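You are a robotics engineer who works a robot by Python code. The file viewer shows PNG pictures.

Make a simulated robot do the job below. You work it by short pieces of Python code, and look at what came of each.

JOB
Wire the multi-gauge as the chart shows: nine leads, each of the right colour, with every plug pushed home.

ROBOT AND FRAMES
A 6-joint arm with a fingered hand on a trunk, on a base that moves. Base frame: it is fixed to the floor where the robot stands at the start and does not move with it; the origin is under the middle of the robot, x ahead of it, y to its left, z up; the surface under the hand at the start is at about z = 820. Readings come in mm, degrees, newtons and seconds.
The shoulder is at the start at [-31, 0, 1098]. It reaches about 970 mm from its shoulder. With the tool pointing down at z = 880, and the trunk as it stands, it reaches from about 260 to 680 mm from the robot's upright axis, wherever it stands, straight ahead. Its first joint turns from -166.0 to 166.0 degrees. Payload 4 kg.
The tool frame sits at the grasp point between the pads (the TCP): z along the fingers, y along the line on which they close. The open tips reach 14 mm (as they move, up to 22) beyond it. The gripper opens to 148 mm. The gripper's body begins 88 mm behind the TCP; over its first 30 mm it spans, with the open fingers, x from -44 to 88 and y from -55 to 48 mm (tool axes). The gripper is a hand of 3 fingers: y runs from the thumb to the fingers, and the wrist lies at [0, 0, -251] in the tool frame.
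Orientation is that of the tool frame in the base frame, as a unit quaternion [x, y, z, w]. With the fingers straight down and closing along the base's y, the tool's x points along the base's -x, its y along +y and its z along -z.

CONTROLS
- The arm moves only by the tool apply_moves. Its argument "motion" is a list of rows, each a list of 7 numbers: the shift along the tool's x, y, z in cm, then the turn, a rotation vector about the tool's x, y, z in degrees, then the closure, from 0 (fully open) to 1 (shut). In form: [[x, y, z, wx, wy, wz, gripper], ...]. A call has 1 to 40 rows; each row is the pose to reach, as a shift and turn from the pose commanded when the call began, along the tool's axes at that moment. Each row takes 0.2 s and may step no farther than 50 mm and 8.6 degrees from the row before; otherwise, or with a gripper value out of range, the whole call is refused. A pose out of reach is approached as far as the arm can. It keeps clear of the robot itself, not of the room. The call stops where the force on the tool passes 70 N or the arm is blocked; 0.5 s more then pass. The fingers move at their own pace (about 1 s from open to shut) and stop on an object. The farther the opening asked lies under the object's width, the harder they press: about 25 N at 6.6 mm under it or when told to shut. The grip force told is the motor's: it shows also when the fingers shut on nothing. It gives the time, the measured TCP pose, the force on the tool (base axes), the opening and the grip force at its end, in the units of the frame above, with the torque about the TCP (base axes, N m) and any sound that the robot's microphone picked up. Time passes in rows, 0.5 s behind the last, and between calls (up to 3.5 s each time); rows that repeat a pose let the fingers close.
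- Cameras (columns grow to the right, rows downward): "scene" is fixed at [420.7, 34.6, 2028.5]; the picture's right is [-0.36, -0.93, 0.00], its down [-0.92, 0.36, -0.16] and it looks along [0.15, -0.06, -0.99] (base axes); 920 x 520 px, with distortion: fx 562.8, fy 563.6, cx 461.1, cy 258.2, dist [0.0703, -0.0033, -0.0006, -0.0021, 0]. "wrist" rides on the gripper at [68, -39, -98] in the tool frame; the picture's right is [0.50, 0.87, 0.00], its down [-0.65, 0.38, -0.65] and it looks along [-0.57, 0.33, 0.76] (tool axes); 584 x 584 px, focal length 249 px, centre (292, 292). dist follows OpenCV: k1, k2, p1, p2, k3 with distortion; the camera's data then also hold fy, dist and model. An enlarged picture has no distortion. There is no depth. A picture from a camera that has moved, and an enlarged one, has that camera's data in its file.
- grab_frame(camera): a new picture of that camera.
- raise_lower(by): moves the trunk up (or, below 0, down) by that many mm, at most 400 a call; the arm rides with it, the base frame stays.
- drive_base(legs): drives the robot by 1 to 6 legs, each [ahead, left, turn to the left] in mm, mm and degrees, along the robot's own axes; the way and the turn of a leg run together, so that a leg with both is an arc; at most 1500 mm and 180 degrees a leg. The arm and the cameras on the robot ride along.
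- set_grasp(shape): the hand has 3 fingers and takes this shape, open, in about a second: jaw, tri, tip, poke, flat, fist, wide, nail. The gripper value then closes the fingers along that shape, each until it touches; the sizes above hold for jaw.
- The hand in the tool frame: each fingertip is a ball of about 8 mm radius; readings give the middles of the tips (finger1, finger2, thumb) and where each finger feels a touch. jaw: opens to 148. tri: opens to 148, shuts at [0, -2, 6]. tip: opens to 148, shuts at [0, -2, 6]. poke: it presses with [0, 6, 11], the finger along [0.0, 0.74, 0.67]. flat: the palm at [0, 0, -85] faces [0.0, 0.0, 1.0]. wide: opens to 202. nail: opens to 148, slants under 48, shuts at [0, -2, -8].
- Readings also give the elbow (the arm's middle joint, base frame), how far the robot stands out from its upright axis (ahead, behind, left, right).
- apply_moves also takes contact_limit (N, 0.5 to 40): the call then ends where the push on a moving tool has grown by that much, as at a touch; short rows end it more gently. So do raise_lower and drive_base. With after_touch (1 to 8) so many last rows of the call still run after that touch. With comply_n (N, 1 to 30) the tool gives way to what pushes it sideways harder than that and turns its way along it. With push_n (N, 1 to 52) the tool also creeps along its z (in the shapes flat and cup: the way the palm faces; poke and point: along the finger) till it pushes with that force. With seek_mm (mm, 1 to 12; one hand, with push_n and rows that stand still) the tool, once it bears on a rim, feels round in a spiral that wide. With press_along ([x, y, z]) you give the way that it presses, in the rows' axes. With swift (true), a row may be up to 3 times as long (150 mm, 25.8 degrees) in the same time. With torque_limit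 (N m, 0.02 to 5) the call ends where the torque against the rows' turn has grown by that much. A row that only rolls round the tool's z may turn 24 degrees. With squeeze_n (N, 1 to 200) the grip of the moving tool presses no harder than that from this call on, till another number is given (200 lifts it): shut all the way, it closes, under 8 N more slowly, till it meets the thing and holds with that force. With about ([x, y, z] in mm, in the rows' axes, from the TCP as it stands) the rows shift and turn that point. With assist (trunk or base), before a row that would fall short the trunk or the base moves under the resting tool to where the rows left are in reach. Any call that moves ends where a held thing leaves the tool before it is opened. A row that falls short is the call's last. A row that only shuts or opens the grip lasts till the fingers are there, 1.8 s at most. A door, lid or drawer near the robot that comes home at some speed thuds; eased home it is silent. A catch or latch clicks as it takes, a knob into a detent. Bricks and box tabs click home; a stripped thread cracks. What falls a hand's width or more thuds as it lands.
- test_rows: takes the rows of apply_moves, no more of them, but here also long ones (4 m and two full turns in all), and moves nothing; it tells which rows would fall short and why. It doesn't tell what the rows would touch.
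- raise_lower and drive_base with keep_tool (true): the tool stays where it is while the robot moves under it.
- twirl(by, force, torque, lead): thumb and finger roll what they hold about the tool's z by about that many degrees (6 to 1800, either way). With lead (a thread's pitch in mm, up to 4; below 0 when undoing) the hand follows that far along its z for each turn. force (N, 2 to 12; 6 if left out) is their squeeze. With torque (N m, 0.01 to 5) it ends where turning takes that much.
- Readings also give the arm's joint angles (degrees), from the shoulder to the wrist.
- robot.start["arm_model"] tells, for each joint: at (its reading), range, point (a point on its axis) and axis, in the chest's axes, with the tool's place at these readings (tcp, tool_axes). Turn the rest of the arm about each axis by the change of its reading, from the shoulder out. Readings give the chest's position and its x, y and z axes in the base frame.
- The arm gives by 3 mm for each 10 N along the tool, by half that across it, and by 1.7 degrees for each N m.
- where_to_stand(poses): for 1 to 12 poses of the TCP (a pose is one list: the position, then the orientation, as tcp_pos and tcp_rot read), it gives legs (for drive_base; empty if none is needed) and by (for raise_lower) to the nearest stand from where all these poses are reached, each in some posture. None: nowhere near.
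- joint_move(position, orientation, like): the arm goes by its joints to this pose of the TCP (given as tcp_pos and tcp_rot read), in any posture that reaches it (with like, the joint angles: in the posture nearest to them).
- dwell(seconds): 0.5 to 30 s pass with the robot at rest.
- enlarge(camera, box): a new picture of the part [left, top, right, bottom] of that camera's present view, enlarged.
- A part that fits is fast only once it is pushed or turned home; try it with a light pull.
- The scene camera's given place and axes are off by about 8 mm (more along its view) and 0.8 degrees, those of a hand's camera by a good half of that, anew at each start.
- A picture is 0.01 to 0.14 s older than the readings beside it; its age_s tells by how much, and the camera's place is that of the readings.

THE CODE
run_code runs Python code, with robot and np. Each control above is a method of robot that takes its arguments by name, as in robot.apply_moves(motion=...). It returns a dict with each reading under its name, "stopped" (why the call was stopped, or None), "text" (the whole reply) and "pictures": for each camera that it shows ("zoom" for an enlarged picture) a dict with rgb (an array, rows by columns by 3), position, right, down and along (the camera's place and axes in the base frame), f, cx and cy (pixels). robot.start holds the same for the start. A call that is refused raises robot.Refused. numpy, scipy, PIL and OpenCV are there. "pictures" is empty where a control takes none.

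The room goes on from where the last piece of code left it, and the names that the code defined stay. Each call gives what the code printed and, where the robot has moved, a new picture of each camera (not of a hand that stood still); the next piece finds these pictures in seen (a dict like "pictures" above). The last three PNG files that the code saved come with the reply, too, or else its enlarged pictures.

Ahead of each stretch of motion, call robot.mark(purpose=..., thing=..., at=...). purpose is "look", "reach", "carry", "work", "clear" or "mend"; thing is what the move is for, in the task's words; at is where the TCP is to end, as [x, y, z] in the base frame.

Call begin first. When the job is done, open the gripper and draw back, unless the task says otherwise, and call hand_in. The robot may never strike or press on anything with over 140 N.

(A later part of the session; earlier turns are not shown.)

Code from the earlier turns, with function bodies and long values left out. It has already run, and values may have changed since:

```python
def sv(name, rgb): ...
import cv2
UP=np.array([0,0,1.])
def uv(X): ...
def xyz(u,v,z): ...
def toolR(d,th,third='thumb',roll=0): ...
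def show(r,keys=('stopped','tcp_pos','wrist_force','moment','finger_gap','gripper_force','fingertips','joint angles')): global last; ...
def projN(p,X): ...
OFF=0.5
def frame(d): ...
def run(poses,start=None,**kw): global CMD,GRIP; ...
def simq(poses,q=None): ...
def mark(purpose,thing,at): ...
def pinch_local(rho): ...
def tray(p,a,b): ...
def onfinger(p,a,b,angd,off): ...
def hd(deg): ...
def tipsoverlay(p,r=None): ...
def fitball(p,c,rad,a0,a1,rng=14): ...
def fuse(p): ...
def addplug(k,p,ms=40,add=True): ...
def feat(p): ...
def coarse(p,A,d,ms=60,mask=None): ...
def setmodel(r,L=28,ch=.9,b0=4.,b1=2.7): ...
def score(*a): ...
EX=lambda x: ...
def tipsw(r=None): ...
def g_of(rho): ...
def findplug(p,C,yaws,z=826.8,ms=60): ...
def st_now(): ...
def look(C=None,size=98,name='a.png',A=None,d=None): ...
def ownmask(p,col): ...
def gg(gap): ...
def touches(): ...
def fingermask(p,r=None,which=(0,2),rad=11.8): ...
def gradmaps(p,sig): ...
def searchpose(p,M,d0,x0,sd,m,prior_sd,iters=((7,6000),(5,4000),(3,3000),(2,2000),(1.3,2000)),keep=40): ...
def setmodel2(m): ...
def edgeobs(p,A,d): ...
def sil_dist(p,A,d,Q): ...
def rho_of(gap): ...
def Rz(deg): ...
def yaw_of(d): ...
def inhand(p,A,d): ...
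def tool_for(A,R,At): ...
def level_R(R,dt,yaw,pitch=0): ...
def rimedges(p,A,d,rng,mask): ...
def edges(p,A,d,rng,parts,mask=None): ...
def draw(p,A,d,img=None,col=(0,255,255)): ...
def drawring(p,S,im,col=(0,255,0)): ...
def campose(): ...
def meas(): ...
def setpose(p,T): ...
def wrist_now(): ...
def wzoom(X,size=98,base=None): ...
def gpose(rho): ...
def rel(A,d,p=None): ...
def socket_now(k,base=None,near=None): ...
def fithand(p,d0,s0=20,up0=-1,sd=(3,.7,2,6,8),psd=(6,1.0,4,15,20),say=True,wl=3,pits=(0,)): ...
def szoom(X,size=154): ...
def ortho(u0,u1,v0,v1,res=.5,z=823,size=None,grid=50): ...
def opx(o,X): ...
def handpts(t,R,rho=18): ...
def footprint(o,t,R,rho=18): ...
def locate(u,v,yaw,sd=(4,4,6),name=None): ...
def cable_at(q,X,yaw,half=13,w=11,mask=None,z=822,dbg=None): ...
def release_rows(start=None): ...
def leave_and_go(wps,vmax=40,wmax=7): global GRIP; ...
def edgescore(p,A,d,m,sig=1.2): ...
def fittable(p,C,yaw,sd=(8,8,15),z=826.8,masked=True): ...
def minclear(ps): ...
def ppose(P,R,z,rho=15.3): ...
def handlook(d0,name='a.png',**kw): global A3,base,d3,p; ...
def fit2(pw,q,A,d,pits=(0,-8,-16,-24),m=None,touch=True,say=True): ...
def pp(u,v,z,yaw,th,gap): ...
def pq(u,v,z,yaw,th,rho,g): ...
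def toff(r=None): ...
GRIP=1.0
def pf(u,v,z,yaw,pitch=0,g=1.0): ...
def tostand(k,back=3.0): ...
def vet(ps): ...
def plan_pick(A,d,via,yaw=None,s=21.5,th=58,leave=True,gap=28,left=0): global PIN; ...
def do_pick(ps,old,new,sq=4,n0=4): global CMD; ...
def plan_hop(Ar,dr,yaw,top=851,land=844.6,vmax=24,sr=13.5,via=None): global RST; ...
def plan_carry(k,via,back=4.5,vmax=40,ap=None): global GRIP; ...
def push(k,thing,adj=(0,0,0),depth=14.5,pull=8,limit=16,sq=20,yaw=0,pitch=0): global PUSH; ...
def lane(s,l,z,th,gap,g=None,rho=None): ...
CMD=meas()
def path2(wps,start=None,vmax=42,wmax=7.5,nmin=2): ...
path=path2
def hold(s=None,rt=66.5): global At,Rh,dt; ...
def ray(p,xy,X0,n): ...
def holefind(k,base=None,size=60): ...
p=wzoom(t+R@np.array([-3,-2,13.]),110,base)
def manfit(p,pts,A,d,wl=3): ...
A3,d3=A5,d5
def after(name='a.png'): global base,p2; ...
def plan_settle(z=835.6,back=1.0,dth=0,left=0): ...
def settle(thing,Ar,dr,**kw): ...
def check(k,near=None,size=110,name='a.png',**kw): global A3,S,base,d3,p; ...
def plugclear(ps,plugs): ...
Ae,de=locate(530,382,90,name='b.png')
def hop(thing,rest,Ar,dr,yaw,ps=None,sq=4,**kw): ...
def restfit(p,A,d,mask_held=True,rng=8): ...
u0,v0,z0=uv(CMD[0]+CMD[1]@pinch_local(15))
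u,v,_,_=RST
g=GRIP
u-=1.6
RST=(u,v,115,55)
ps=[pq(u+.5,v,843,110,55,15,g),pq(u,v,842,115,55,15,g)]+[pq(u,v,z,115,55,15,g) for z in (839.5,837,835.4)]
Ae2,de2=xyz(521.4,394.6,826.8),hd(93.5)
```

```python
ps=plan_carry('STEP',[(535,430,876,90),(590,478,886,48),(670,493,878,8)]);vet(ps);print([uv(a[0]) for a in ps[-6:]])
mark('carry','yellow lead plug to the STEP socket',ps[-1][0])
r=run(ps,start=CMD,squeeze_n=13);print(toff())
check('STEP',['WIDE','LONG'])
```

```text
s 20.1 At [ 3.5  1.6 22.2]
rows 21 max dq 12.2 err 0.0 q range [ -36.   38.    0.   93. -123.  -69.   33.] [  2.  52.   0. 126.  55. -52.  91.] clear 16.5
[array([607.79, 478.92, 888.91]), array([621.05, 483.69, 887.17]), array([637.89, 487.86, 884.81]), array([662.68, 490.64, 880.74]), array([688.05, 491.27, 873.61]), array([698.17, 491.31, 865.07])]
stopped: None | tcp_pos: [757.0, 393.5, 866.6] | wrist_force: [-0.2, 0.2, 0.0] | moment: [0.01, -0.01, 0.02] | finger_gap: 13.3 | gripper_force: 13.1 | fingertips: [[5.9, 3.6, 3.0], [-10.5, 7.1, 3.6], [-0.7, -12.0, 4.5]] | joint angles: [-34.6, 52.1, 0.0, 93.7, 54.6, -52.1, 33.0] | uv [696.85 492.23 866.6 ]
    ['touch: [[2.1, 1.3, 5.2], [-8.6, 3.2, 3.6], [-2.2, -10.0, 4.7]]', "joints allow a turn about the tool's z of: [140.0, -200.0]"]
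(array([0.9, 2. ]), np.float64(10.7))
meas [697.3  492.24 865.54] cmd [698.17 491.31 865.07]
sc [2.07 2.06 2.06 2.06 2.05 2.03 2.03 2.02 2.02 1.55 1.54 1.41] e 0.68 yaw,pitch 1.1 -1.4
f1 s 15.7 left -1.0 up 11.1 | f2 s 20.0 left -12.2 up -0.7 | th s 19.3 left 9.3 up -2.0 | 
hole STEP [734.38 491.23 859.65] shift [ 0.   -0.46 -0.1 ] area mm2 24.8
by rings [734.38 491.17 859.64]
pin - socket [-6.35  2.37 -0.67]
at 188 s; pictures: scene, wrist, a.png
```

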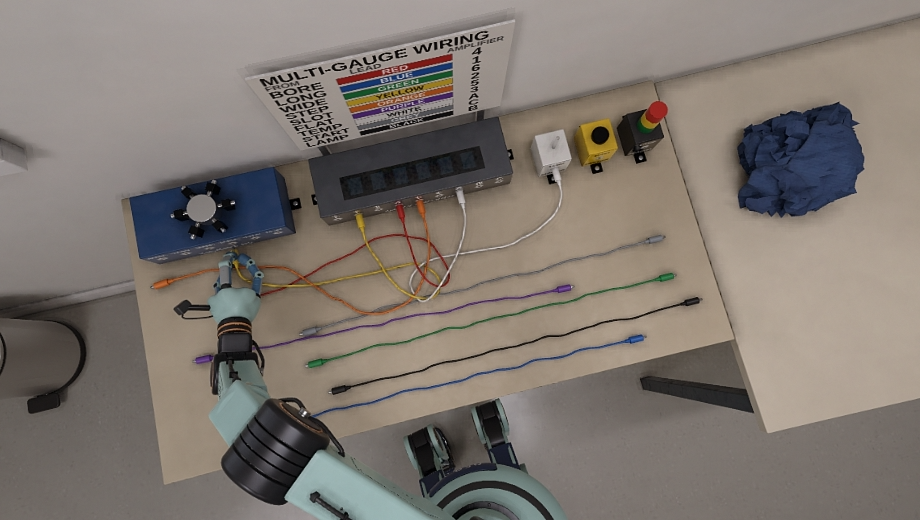

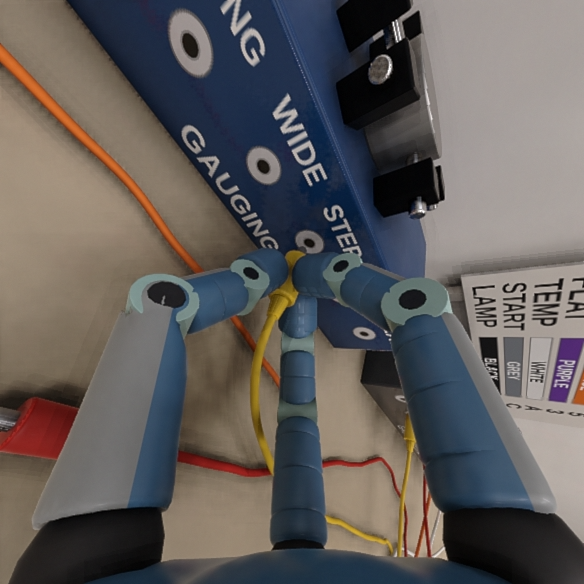

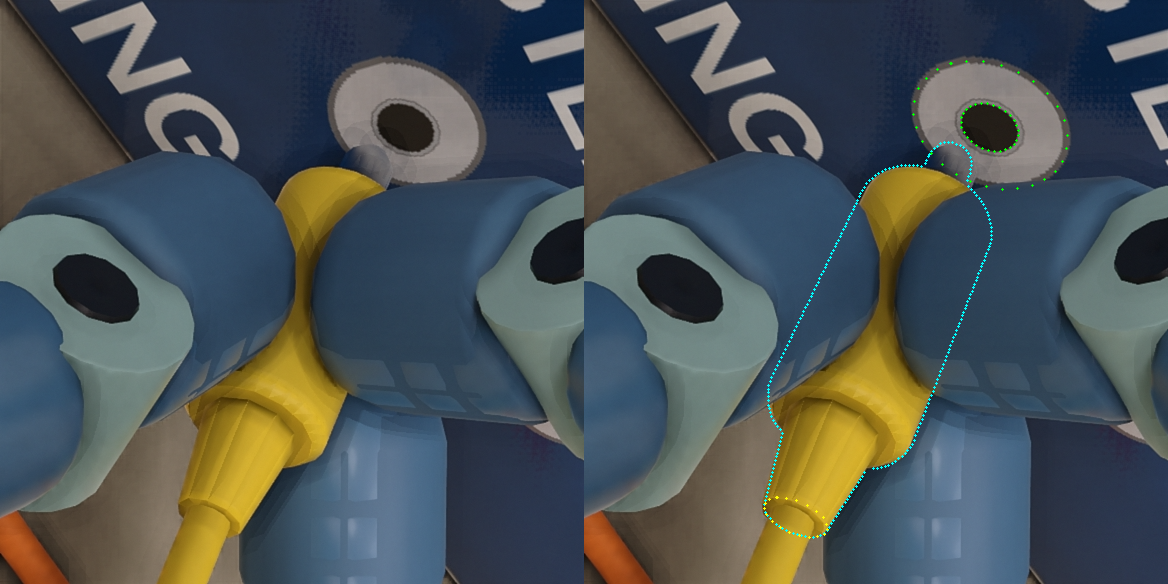

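```python
r=push('STEP','yellow lead plug, press into the STEP socket',pull=7.0,sq=16)
after()
o=ortho(300,800,-490,730,res=.8);sv('map.png',o['im'])
```

```text
stopped: None | tcp_pos: [771.9, 389.5, 867.8] | wrist_force: [2.9, 1.8, -2.4] | moment: [0.03, 0.0, 0.08] | finger_gap: 13.7 | gripper_force: 16.0 | fingertips: [[6.3, 2.9, 2.3], [-10.5, 7.1, 3.6], [-0.7, -12.0, 4.5]] | joint angles: [-33.8, 53.3, 0.0, 91.0, 55.0, -52.5, 32.1] | uv [712.15 490.28 867.8 ]
    ['mean force: [2.59, 2.44, -1.46]', 'touch: [[1.7, 0.7, 5.1], [-8.0, 3.3, 4.0], [-1.9, -9.3, 4.6]]', "joints allow a turn about the tool's z of: [140.0, -200.0]", 'heard: snap']
force uvz [ 2.63  2.18 -2.4 ] (array([-0.3, -1.2]), np.float64(10.7))
pin - socket [8.85 1.22 1.27] e 0.69 meas-cmd [0.28 0.69 2.77]
at 192 s; pictures: scene, wrist, a.png, map.png
```

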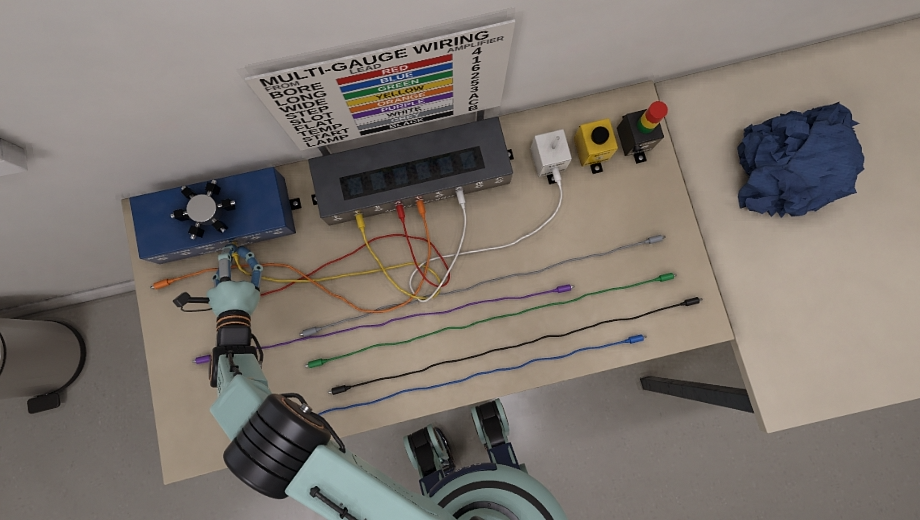

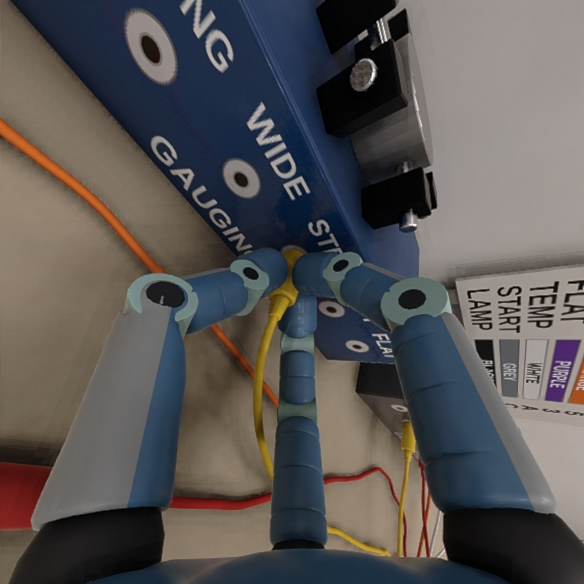

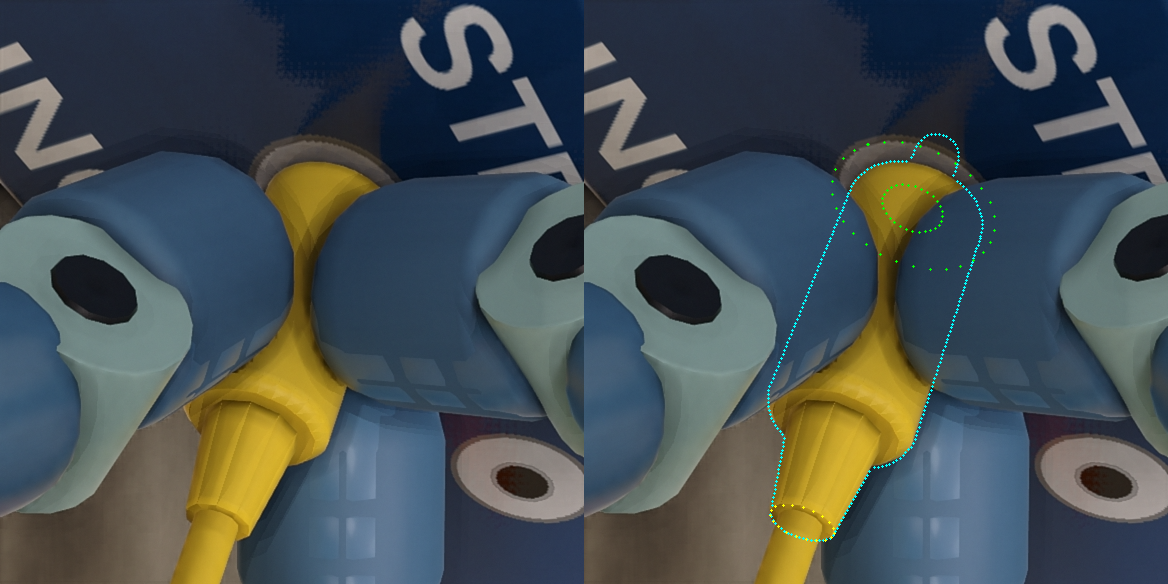

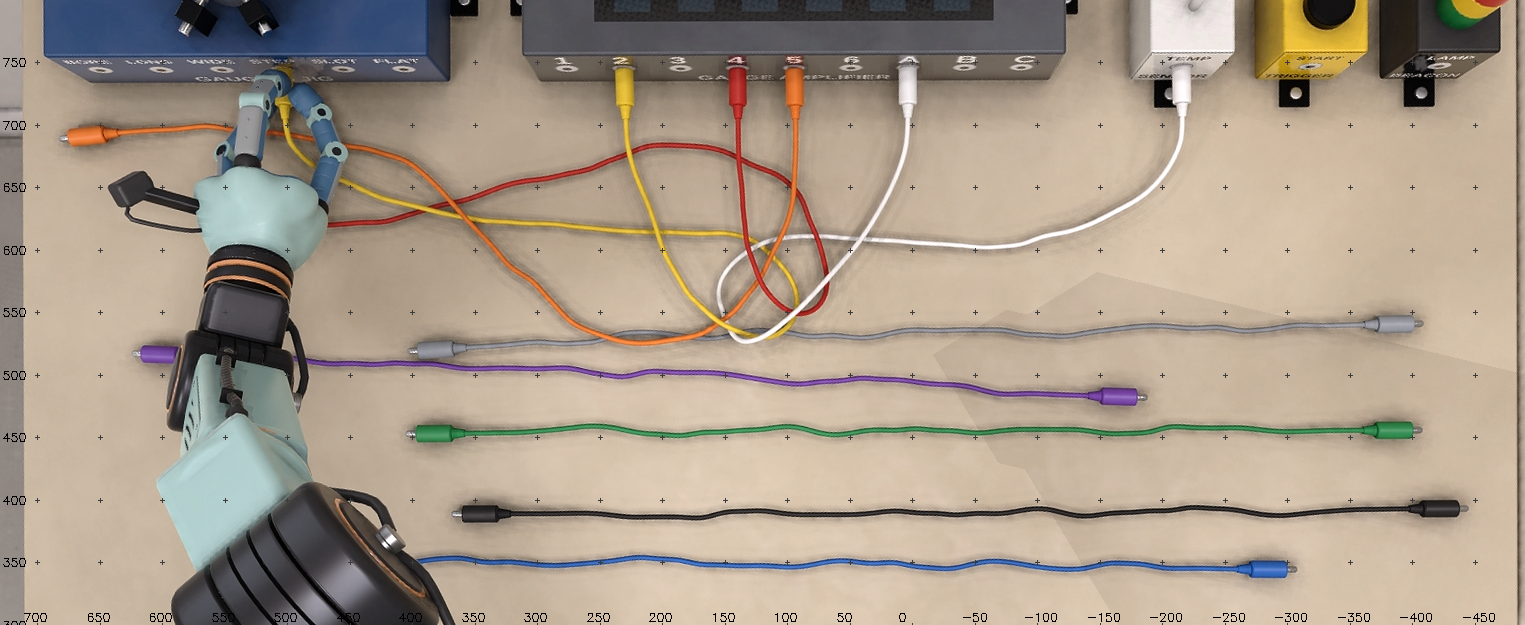

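```python
Ae,de=locate(521,382,93,name='b.png');Agl,dgl=locate(454,383,90)
u,v,_=uv(Ae-22.5*de);th=55;y=87;PIN=(u+28,v-2,y,th)
w=[pp(620,460,915,30,60,29),pp(535,385,880,82,56,28),pp(u+2,v-3,852,91,th,27),pp(u+1.5,v,837,92,th,27)]
ps=leave_and_go(w)+[pp(u+5,v,834,92,th,27),pp(u+17,v-.5,833.3,90,th,27),pp(u+28,v-1.5,831,88,th,25),pp(u+29,v-2,828.4,y,th,22),pq(u+28,v-2,827.7,y,th,17,gg(18)),pq(u+28,v-2,827.2,y,th,15.5,gg(13)),pq(u+28,v-2,827,y,th,15,gg(11.5))]
vet(ps)
r=do_pick(ps,'yellow lead plug in the STEP socket','grey lead plug')
handlook(hd(86),s0=21,up0=1,sd=(3,.7,2,8,6))
```

```text
plug front [519.54 394.12 826.8 ] yaw 94.0 sc 2.31 e 0.42
plug front [453.34 395.45 826.8 ] yaw 90.7 sc 3.39 e 0.64
rows 27 max dq 13.4 err 0.0 q range [-35.  29.   0.  91. -99. -56.  31.] [  3.  54.   0. 125.  57. -40.  83.] clear -0.9
stopped: None | tcp_pos: [758.0, 391.3, 889.7] | wrist_force: [0.3, -0.3, -0.2] | moment: [0.0, -0.02, 0.0] | finger_gap: 30.3 | gripper_force: 0.1 | fingertips: [[17.6, 10.9, 4.3], [-20.0, 11.1, 6.2], [-0.3, -22.9, 5.6]] | joint angles: [-35.0, 49.8, 0.0, 94.6, 56.4, -53.1, 31.6] | uv [698.14 490.19 889.7 ]
    ["joints allow a turn about the tool's z of: [140.0, -200.0]"]
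stopped: None | tcp_pos: [593.7, 290.5, 838.0] | wrist_force: [-0.1, -0.7, 1.0] | moment: [0.06, -0.02, -0.03] | finger_gap: 15.1 | gripper_force: 3.7 | fingertips: [[7.6, 5.2, 4.7], [-10.0, 8.3, 4.8], [-0.4, -15.6, 4.6]] | joint angles: [3.2, 43.2, 0.0, 109.9, -95.5, -55.5, 82.1] | uv [548.97 368.1  838.  ]
    ['touch: [-, [-9.4, 1.4, 5.8], [-4.2, -12.5, 7.8]]', "joints allow a turn about the tool's z of: [90.0, -250.0]"]
(array([5.9, 7.8]), np.float64(12.9))
meas [548.91 368.51 837.78] cmd [549.09 369.07 836.59]
fit sc [1.71] e 0.59 pin [549.82 403.46 827.18] yaw,pitch [87.49 -0.78] s,left,up [25.66  0.59  0.55]
f1 s 16.3 left -1.3 up 15.1 | f2 s 23.9 left -12.8 up 3.7 | th s 26.1 left 12.7 up 0.8 |
at 198 s; pictures: scene, wrist, b.png, a.png
```

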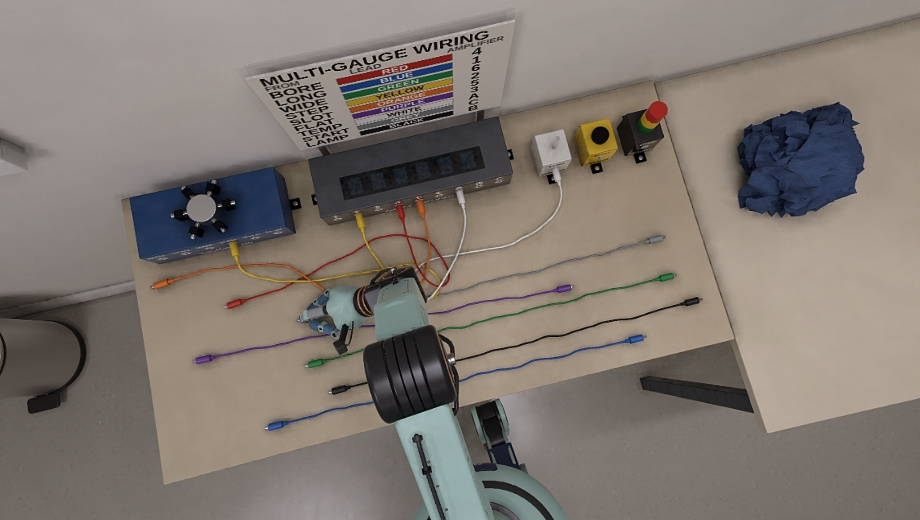

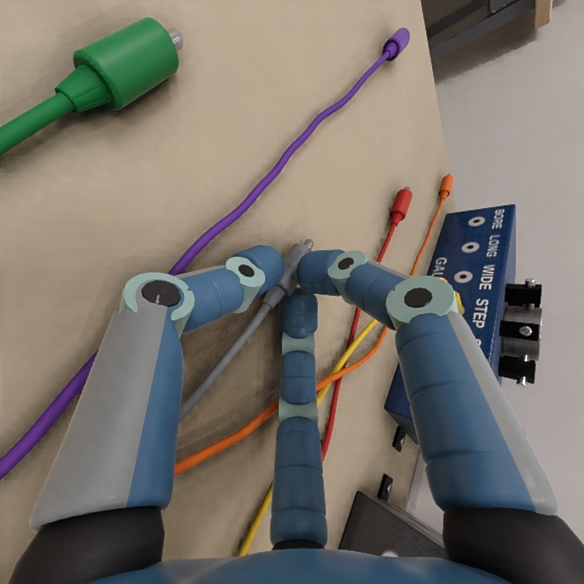

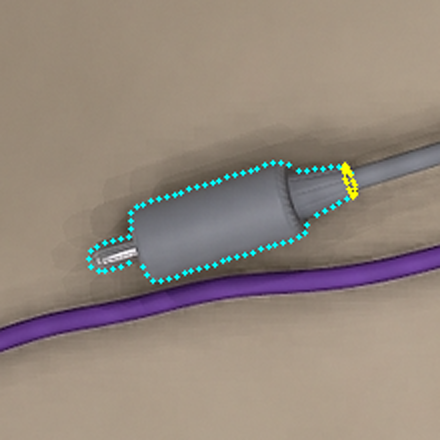

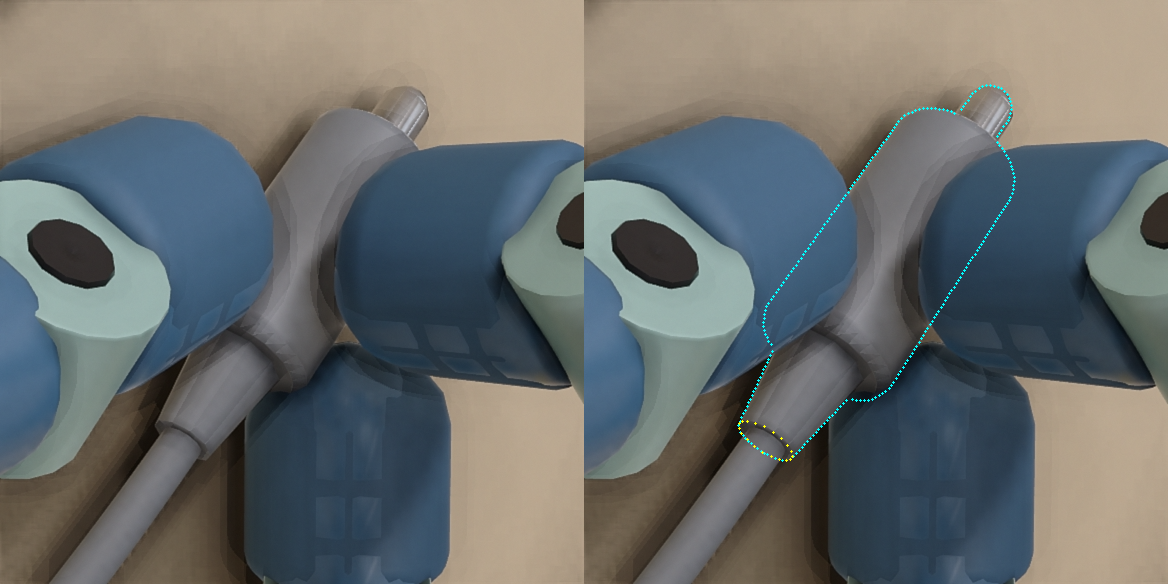

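```python
ROLL=3
def pp(u,v,z,yaw,th,gap):
    "tool pose that puts the middle of the pinching pair at (u,v,z)"
    R=toolR(hd(yaw),th,'f1',ROLL);return (xyz(u,v,z)-R@pinch_local(rho_of(gap)),R,gg(gap))
def pq(u,v,z,yaw,th,rho,g):
    R=toolR(hd(yaw),th,'f1',ROLL);return (xyz(u,v,z)-R@pinch_local(rho),R,g)
u0,v0,y,_=PIN;u,v,th=u0+.2,v0+4.8,57;PIN=(u,v,y,th)
ps=[pp(u0,v0,829.5,y,55,23),pp(u,v,829,y,th,23),pq(u,v,827.6,y,th,17,gg(18)),pq(u,v,827.1,y,th,15.5,gg(13)),pq(u,v,826.9,y,th,15,gg(11.5))]
mark('reach','grey lead plug',ps[-1][0]);r=run(ps,start=CMD,squeeze_n=4);print(toff())
handlook(hd(87),s0=21,up0=1,sd=(3,.7,2,8,6))
```

```text
stopped: None | tcp_pos: [595.5, 295.9, 837.6] | wrist_force: [-0.3, 0.2, 0.5] | moment: [0.04, 0.0, -0.05] | finger_gap: 15.9 | gripper_force: 4.4 | fingertips: [[7.6, 5.2, 4.7], [-12.2, 7.8, 5.8], [-0.1, -15.7, 5.1]] | joint angles: [3.1, 44.6, 0.0, 108.3, -96.0, -57.5, 85.2] | uv [550.03 373.69 837.6 ]
    ['touch: [-, [-8.8, 2.6, 6.3], [-4.6, -10.0, 5.5]]', "joints allow a turn about the tool's z of: [80.0, -250.0]"]
(array([-0.7,  2.8]), np.float64(13.2))
meas [549.67 373.98 837.17] cmd [549.78 373.51 836.44]
fit sc [1.87] e 0.6 pin [549.76 404.63 827.36] yaw,pitch [87.06 -0.14] s,left,up [20.86  0.87  2.16]
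f1 s 11.9 left -2.5 up 14.8 | f2 s 19.6 left -13.9 up 0.3 | th s 20.8 left 12.5 up 1.0 |
at 200 s; pictures: scene, wrist, a.png
```

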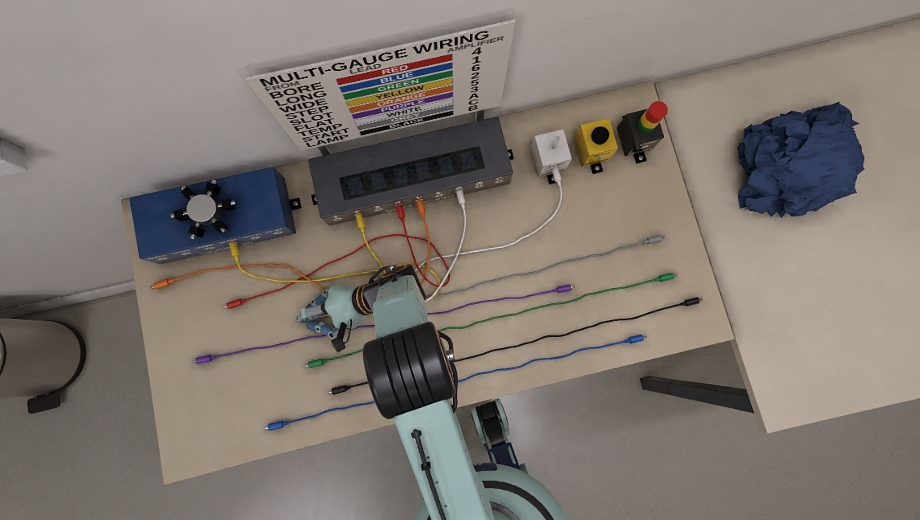

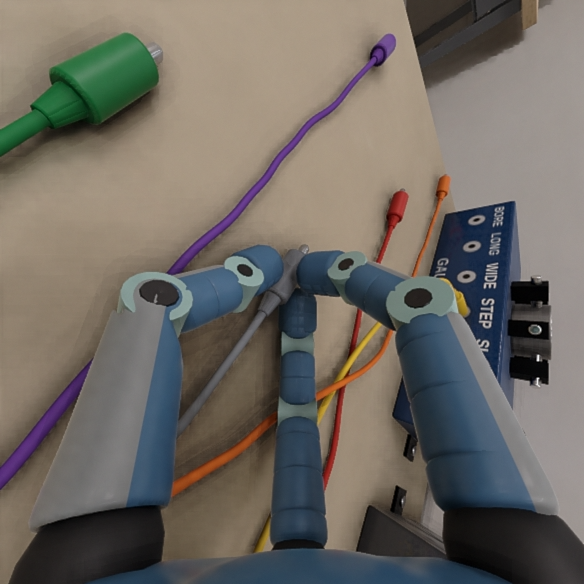

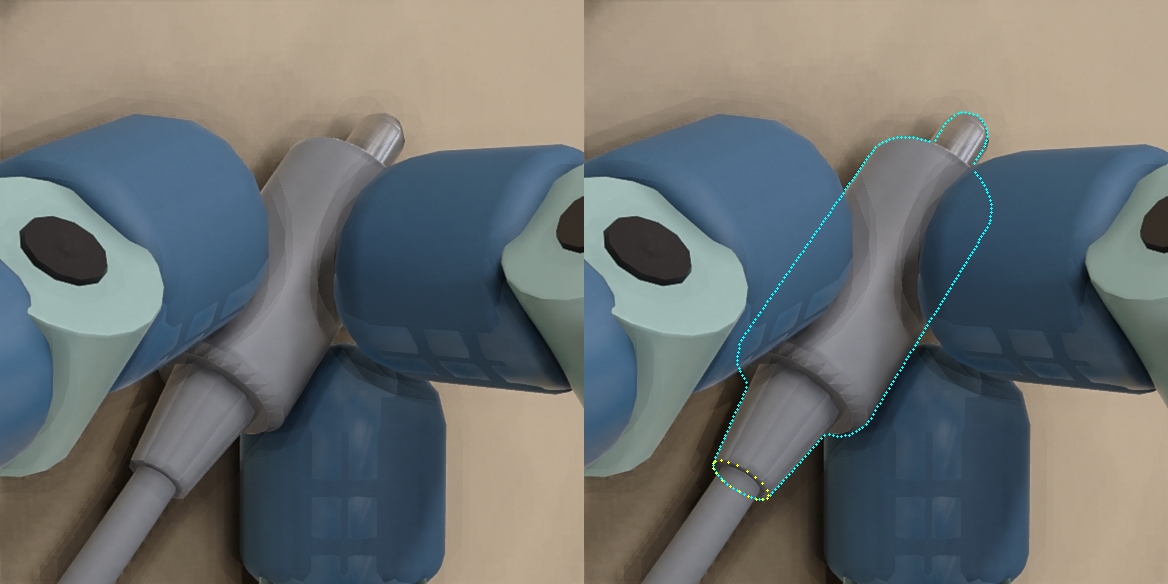

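```python
def plan_hop(Ar,dr,yaw,top=851,land=843.6,vmax=22,ahead=4,err=1.0,via=None):
    "from the pinch on the table to the back of the plug whose front is Ar"
    global RST
    u0,v0,y0,th=PIN;u,v,_=uv(Ar-14*dr+ahead*hd(yaw)-err*hd(yaw+90));g=GRIP;RST=(u,v,yaw,th);L=np.hypot(u-u0,v-v0);f=min(.3,14/L)
    w=[pq(u0+(u-u0)*f*.4,v0+(v-v0)*f*.4,841,y0+(yaw-y0)*.1,th,15,g)]+(via or [pq((u0+u)/2,(v0+v)/2,top,y0+(yaw-y0)*.6,th,15,g)])+[pq(u+(u0-u)*f*.3,v+(v0-v)*f*.3,top-1,yaw,th,15,g)]
    return path(w,start=CMD,vmax=vmax,wmax=5)+[pq(u,v,land+2,yaw,th,15,g),pq(u,v,land,yaw,th,15,g)]
def crossing(Ar,dr):
    "how far behind the pinch the two axes cross, and the sideways shift that makes it 4 mm"
    t,R=p['tool'];M=t+R@np.mean(last['fingertips'][1:],0);s=(A3-M)@d3;P=A3-s*d3-.6*frame(d3)[0]
    a=frame(dr)[0];x=((P-Ar)@a)/(d3@a);X=P-x*d3;sin=frame(d3)[0]@dr*np.sign(d3@dr)
    left=-(4-x)*sin/np.sqrt(1-sin*sin)
    print('s',round(s,1),'crossing behind pinch',round(x,1),'at rest s',round((Ar-X)@dr,1),'angle',round(np.degrees(np.arcsin(sin)),1),'shift left',round(left,1));return left,s
def hop(thing,rest,Ar,dr,yaw,ps=None,sq=3.8,**kw):
    ps=ps or plan_hop(Ar,dr,yaw,**kw);vet(ps)
    mark('carry',thing+', rest it on the '+rest+' for a deeper grip',ps[-1][0])
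    r=run(ps,start=CMD,squeeze_n=sq);print(toff())
    if r['stopped'] or toff()[1]<10.3: raise RuntimeError('lost')
    handlook(hd(yaw),name='b.png',s0=20,up0=1,pits=(0,6),sd=(3,.7,2,7,6))
    sv('b.png',np.hstack([p['rgb'],draw(p,Ar,dr,draw(p,A3,d3),(255,0,255))]));return crossing(Ar,dr)
def settle(thing,Ar,dr,left=0,z=835.3,back=0,sq=1.6):
    u,v,yaw,th=RST;b=uv(hd(yaw));l=uv(hd(yaw+90));z0=uv(CMD[0]+CMD[1]@pinch_local(15))[2]
    ps=[pq(u-b[0]*back*f+l[0]*left,v-b[1]*back*f+l[1]*left,z0+(z-z0)*f,yaw,th,15,GRIP) for f in (.15,.5,.8,1)]
    mark('work',thing+', slide the fingers lower on it',ps[-1][0])
    r=run(ps,start=CMD,squeeze_n=sq);print(toff())
    handlook(d3*[1,1,0]/np.hypot(*d3[:2]),s0=20.5,up0=5,sd=(3,.7,2.5,6,6),pits=(0,6,-5))
    sv('a.png',np.hstack([p['rgb'],draw(p,Ar,dr,draw(p,A3,d3),(255,0,255))]))
e,s=hop('grey lead plug','green plug',Agl,dgl,112)
```

```text
rows 9 max dq 4.8 err 0.0 q range [  -0.   42.    0.  108. -117.  -65.   84.] [  3.  44.   0. 110. -98. -58.  88.] clear 137.0
stopped: None | tcp_pos: [499.1, 320.0, 854.8] | wrist_force: [0.4, 0.9, -0.4] | moment: [0.01, 0.0, 0.0] | finger_gap: 14.2 | gripper_force: 3.9 | fingertips: [[7.3, 3.9, 4.4], [-12.2, 7.8, 5.8], [-0.1, -14.3, 5.1]] | joint angles: [-0.2, 42.0, 0.0, 110.3, -115.8, -64.0, 83.4] | uv [451.25 384.54 854.8 ]
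    ['touch: [-, [-8.7, 1.6, 5.8], [-2.4, -10.1, 6.1]]', "joints allow a turn about the tool's z of: [80.0, -250.0]"]
(array([-0.5,  1.9]), np.float64(12.6))
meas [451.45 384.85 853.95] cmd [453.75 384.85 853.14]
fit sc [1.86 1.87] e 0.55 pin [437.43 412.98 843.88] yaw,pitch [114.59   0.47] s,left,up [21.42  0.5   1.26]
f1 s 13.3 left -1.4 up 14.8 | f2 s 20.9 left -13.5 up 1.0 | th s 20.7 left 11.7 up 2.1 | 
s 20.8 crossing behind pinch 6.8 at rest s 16.2 angle -23.9 shift left -1.2
at 202 s; pictures: scene, wrist, b.png
```

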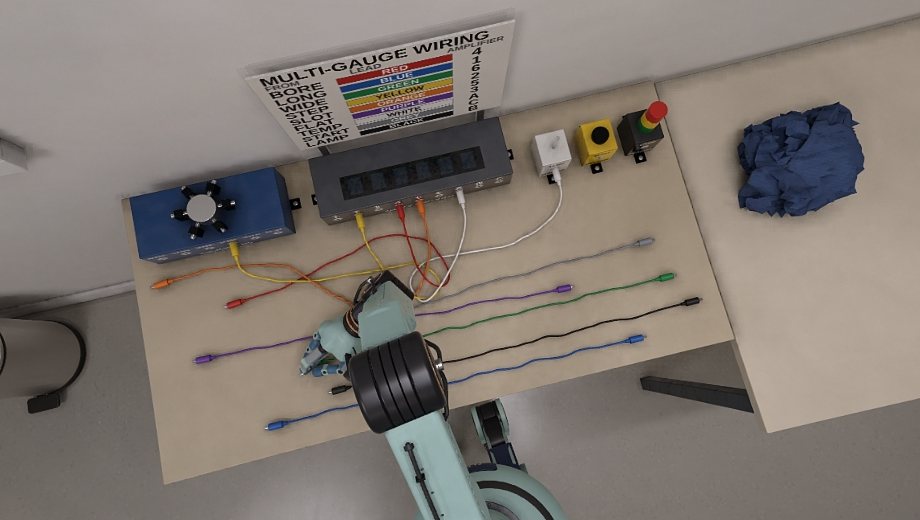

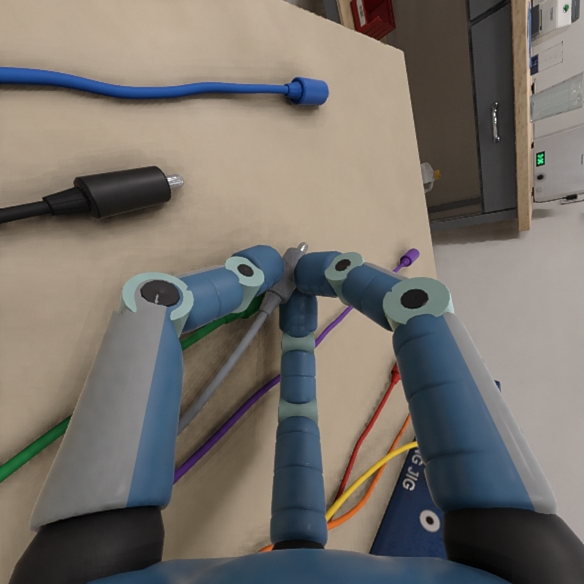

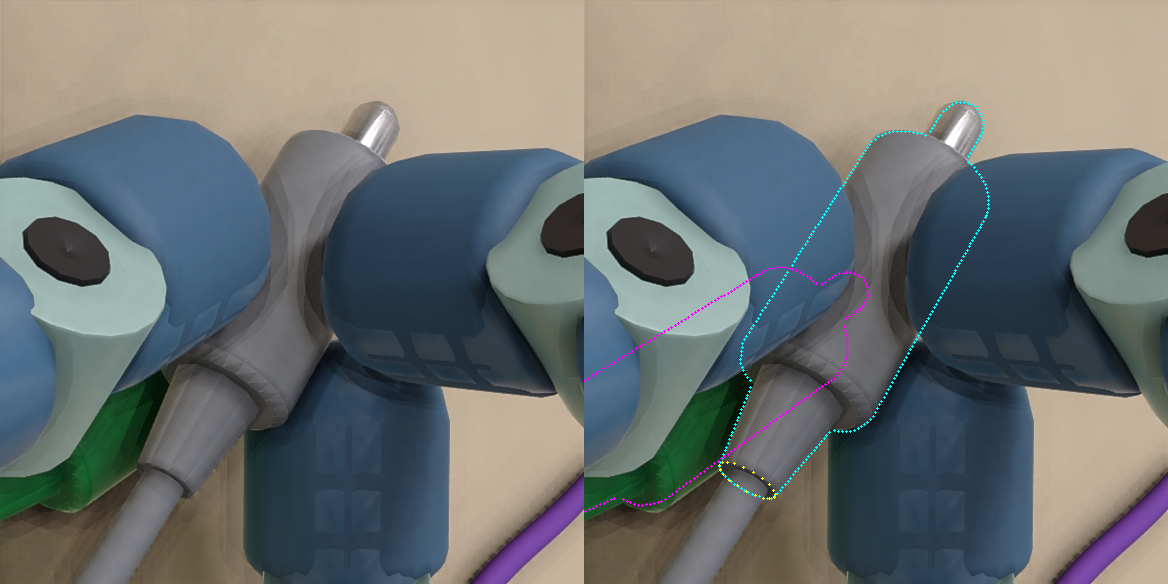

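```python
settle('grey lead plug',Agl,dgl,left=-1.9)
o=ortho(380,750,-420,420,res=.7);sv('map.png',o['im'])
```

```text
stopped: None | tcp_pos: [502.0, 319.9, 846.4] | wrist_force: [0.6, -0.6, 3.1] | moment: [-0.01, 0.0, -0.01] | finger_gap: 13.1 | gripper_force: 1.2 | fingertips: [[9.4, 6.7, 5.1], [-9.8, 9.0, 5.9], [-0.8, -14.6, 5.7]] | joint angles: [-0.3, 43.4, 0.0, 109.3, -115.7, -63.9, 83.1] | uv [454.14 384.83 846.4 ]
    ['touch: [[4.3, 1.7, 7.7], [-7.4, 3.8, 6.0], [-2.0, -9.6, 5.8]]', "joints allow a turn about the tool's z of: [90.0, -250.0]"]
(array([ 0.5, -2.5]), np.float64(12.6))
meas [454.06 384.98 845.64] cmd [455.51 385.56 844.84]
fit sc [1.93 1.92 1.93] e 0.53 pin [439.68 413.41 838.71] yaw,pitch [114.75  -0.88] s,left,up [20.93  0.67  4.51]
f1 s 11.8 left -3.1 up 13.4 | f2 s 19.8 left -13.6 up -0.7 | th s 20.9 left 11.5 up -2.7 |
at 203 s; pictures: scene, wrist, a.png, map.png
```

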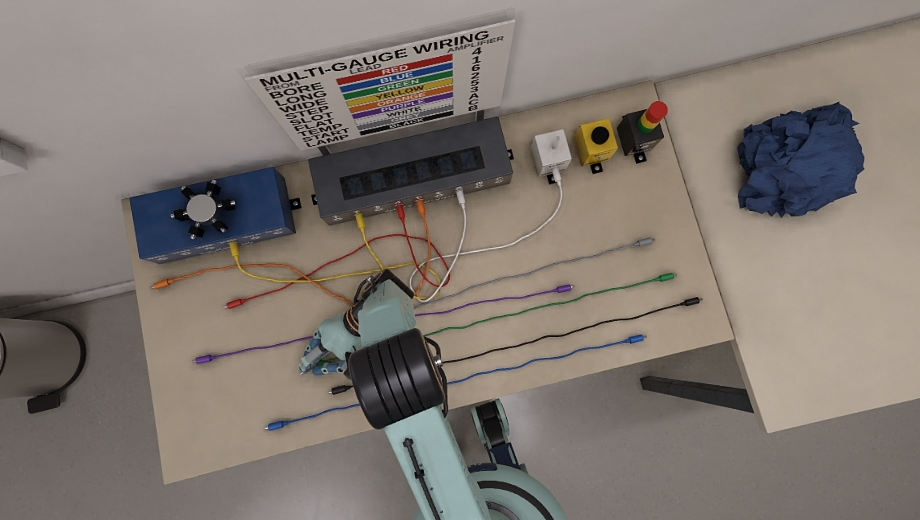

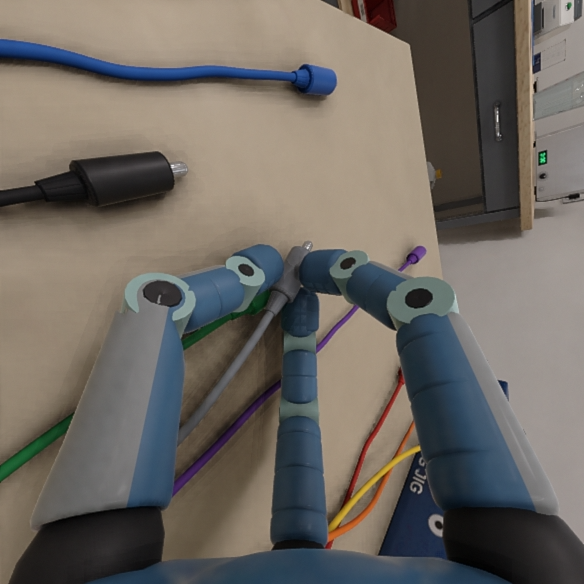

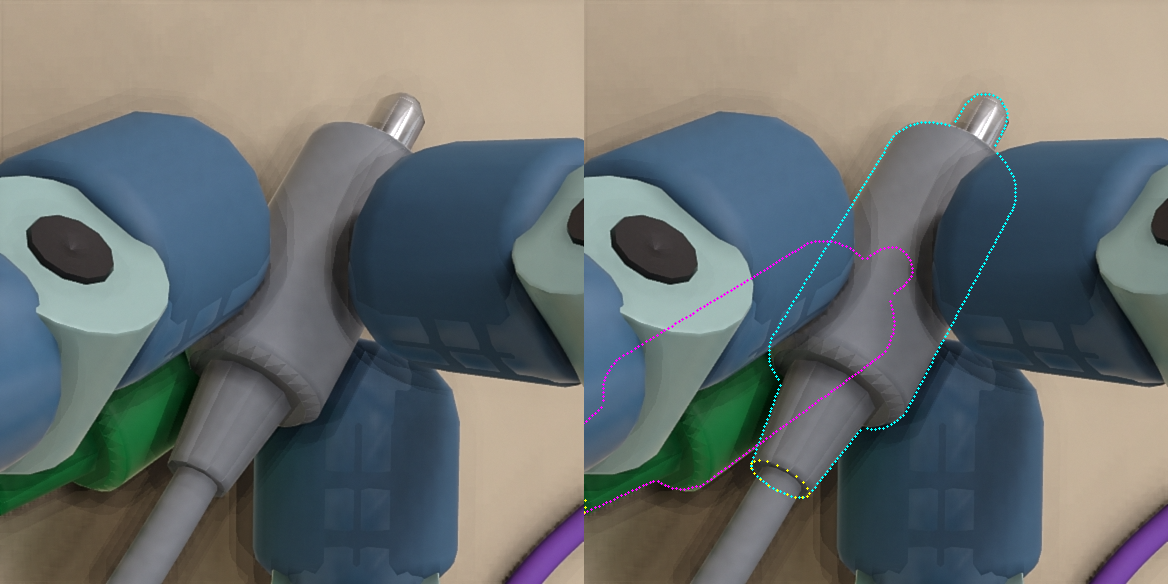

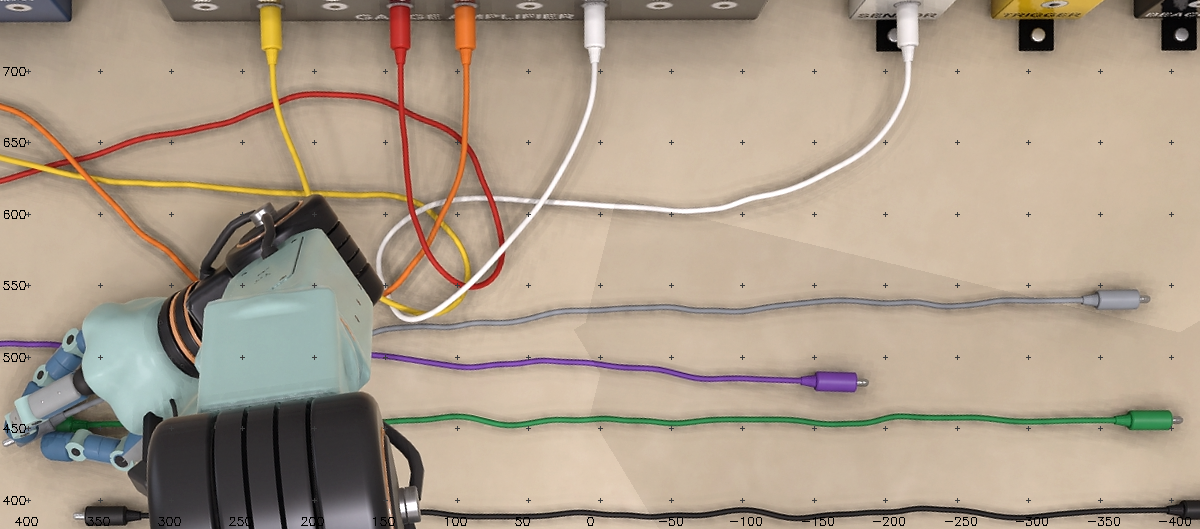

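```python
u,v,_=uv(CMD[0]+CMD[1]@pinch_local(15));y=RST[2]
ps=[pq(u,v,834.5,y,59.5,15,GRIP),pq(u,v,833.6,y,61,15,GRIP)]
mark('work','grey lead plug, slide the fingers lower on it',ps[-1][0])
r=run(ps,start=CMD,squeeze_n=1.6);print(toff())
handlook(hd(114),s0=20.5,up0=5.5,sd=(3,.7,2.5,6,6),pits=(0,6,-5))
```

```text
stopped: None | tcp_pos: [503.5, 319.1, 843.1] | wrist_force: [0.2, -0.3, 4.1] | moment: [0.05, -0.05, -0.03] | finger_gap: 14.2 | gripper_force: 1.9 | fingertips: [[11.1, 5.9, 5.2], [-9.6, 8.7, 4.7], [-0.2, -15.9, 6.1]] | joint angles: [0.8, 45.8, 0.0, 107.9, -114.7, -67.6, 81.1] | uv [455.74 384.24 843.1 ]
    ['touch: [[6.1, 2.8, 7.6], [-8.4, 4.0, 11.2], [-1.0, -9.1, 4.9]]', "joints allow a turn about the tool's z of: [90.0, -250.0]"]
(array([ 7. , -5.4]), np.float64(13.2))
meas [455.04 384.35 843.3 ] cmd [455.76 384.94 843.06]
fit sc [1.94 1.93 1.92] e 0.65 pin [440.91 414.04 837.41] yaw,pitch [113.33  -4.23] s,left,up [21.21  0.75  7.15]
f1 s 13.5 left -1.4 up 12.7 | f2 s 21.0 left -13.3 up -2.7 | th s 21.0 left 12.9 up -5.8 |
at 204 s; pictures: scene, wrist, a.png
```

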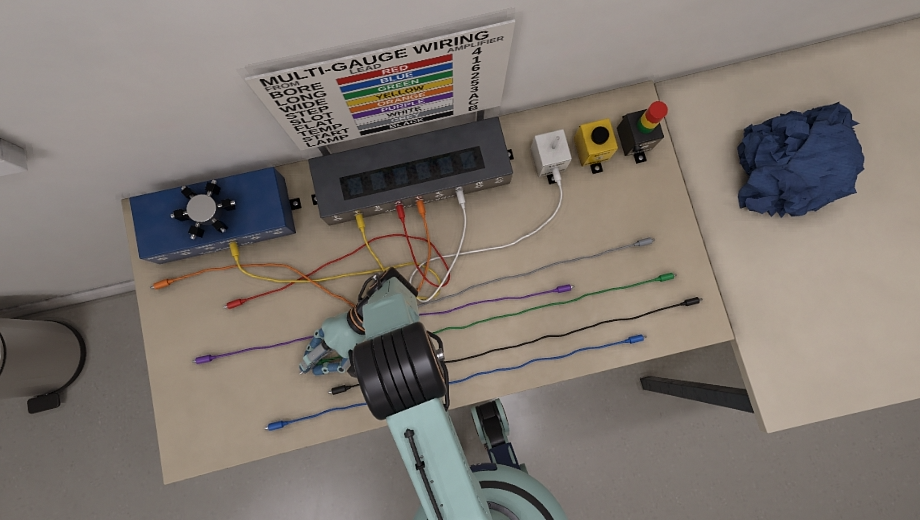

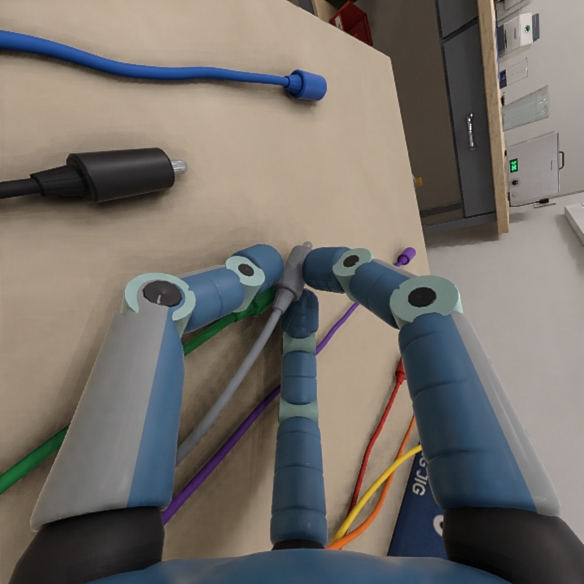

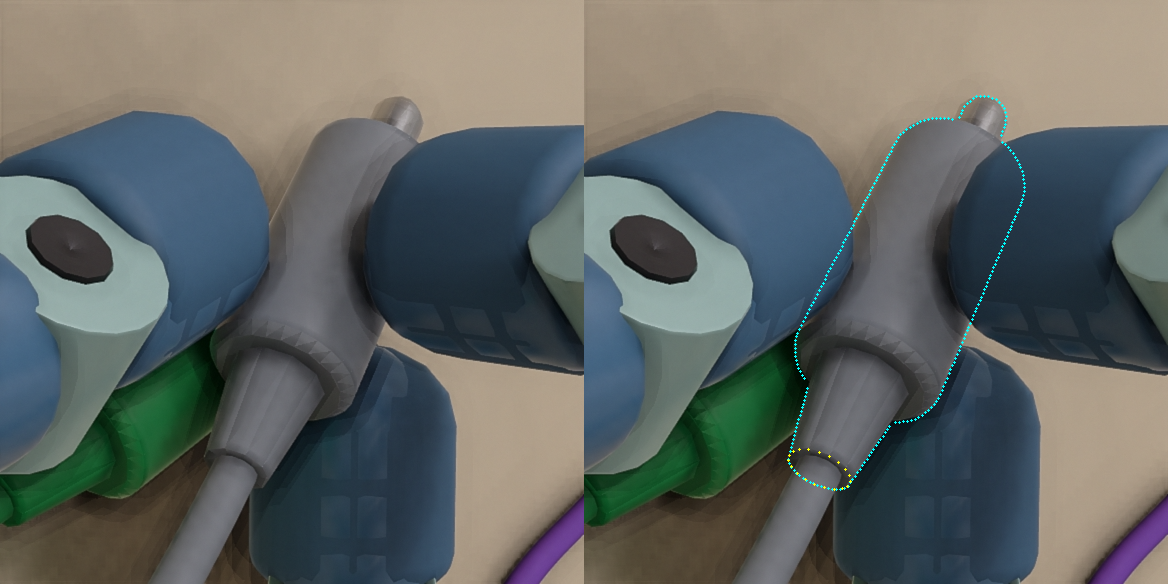

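```python
ps=plan_carry('C',[(462,375,895,97),(530,200,965,55),(625,-30,935,10),(695,-79,885,0)]);vet(ps);print([uv(a[0]) for a in ps[-6:]])
mark('carry','grey lead plug to amplifier socket C',ps[-1][0])
r=run(ps,start=CMD,squeeze_n=13);print(toff())
check('C',['B'])
```

```text
s 21.7 At [ 4.1  1.9 23.7]
rows 22 max dq 6.8 err 0.0 q range [   1.   24.    0.  108. -115.  -70.   76.] [ 42.  46.   0. 137. -34. -57.  83.] clear 17.5
[array([591.39, -18.73, 945.47]), array([613.39, -47.09, 933.65]), array([640.12, -66.53, 915.04]), array([668.32, -78.91, 892.91]), array([688.49, -81.7 , 874.67]), array([698.21, -81.81, 865.04])]
stopped: None | tcp_pos: [681.0, -174.6, 863.4] | wrist_force: [0.0, 0.2, 0.1] | moment: [0.0, -0.02, 0.01] | finger_gap: 13.7 | gripper_force: 13.5 | fingertips: [[7.9, 4.8, 4.2], [-9.6, 7.7, 4.8], [-0.1, -14.0, 5.4]] | joint angles: [35.4, 46.3, 0.0, 112.3, -34.8, -57.1, 76.5] | uv [698.35 -80.93 863.4 ]
    ['touch: [[3.9, 2.2, 6.1], [-5.1, 3.8, 4.7], [-1.1, -9.0, 4.5]]', "joints allow a turn about the tool's z of: [90.0, -240.0]"]
(array([-4.9, -4.4]), np.float64(11.8))
meas [699.13 -81.61 863.56] cmd [698.21 -81.81 865.04]
sc [1.59 1.59 1.59 1.59 1.59 1.49 1.49 1.48 1.45 1.27 1.19 1.06] e 0.47 yaw,pitch 3.2 -2.9
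f1 s 16.0 left -1.5 up 11.7 | f2 s 20.7 left -11.9 up -1.9 | th s 20.0 left 11.8 up -3.4 | 
hole C [736.06 -81.4  859.02] shift [ 0.   -0.21 -0.74] area mm2 25.0
by rings [736.06 -81.36 859.23]
pin - socket [-4.34  2.2  -1.66]
at 210 s; pictures: scene, wrist, a.png
```

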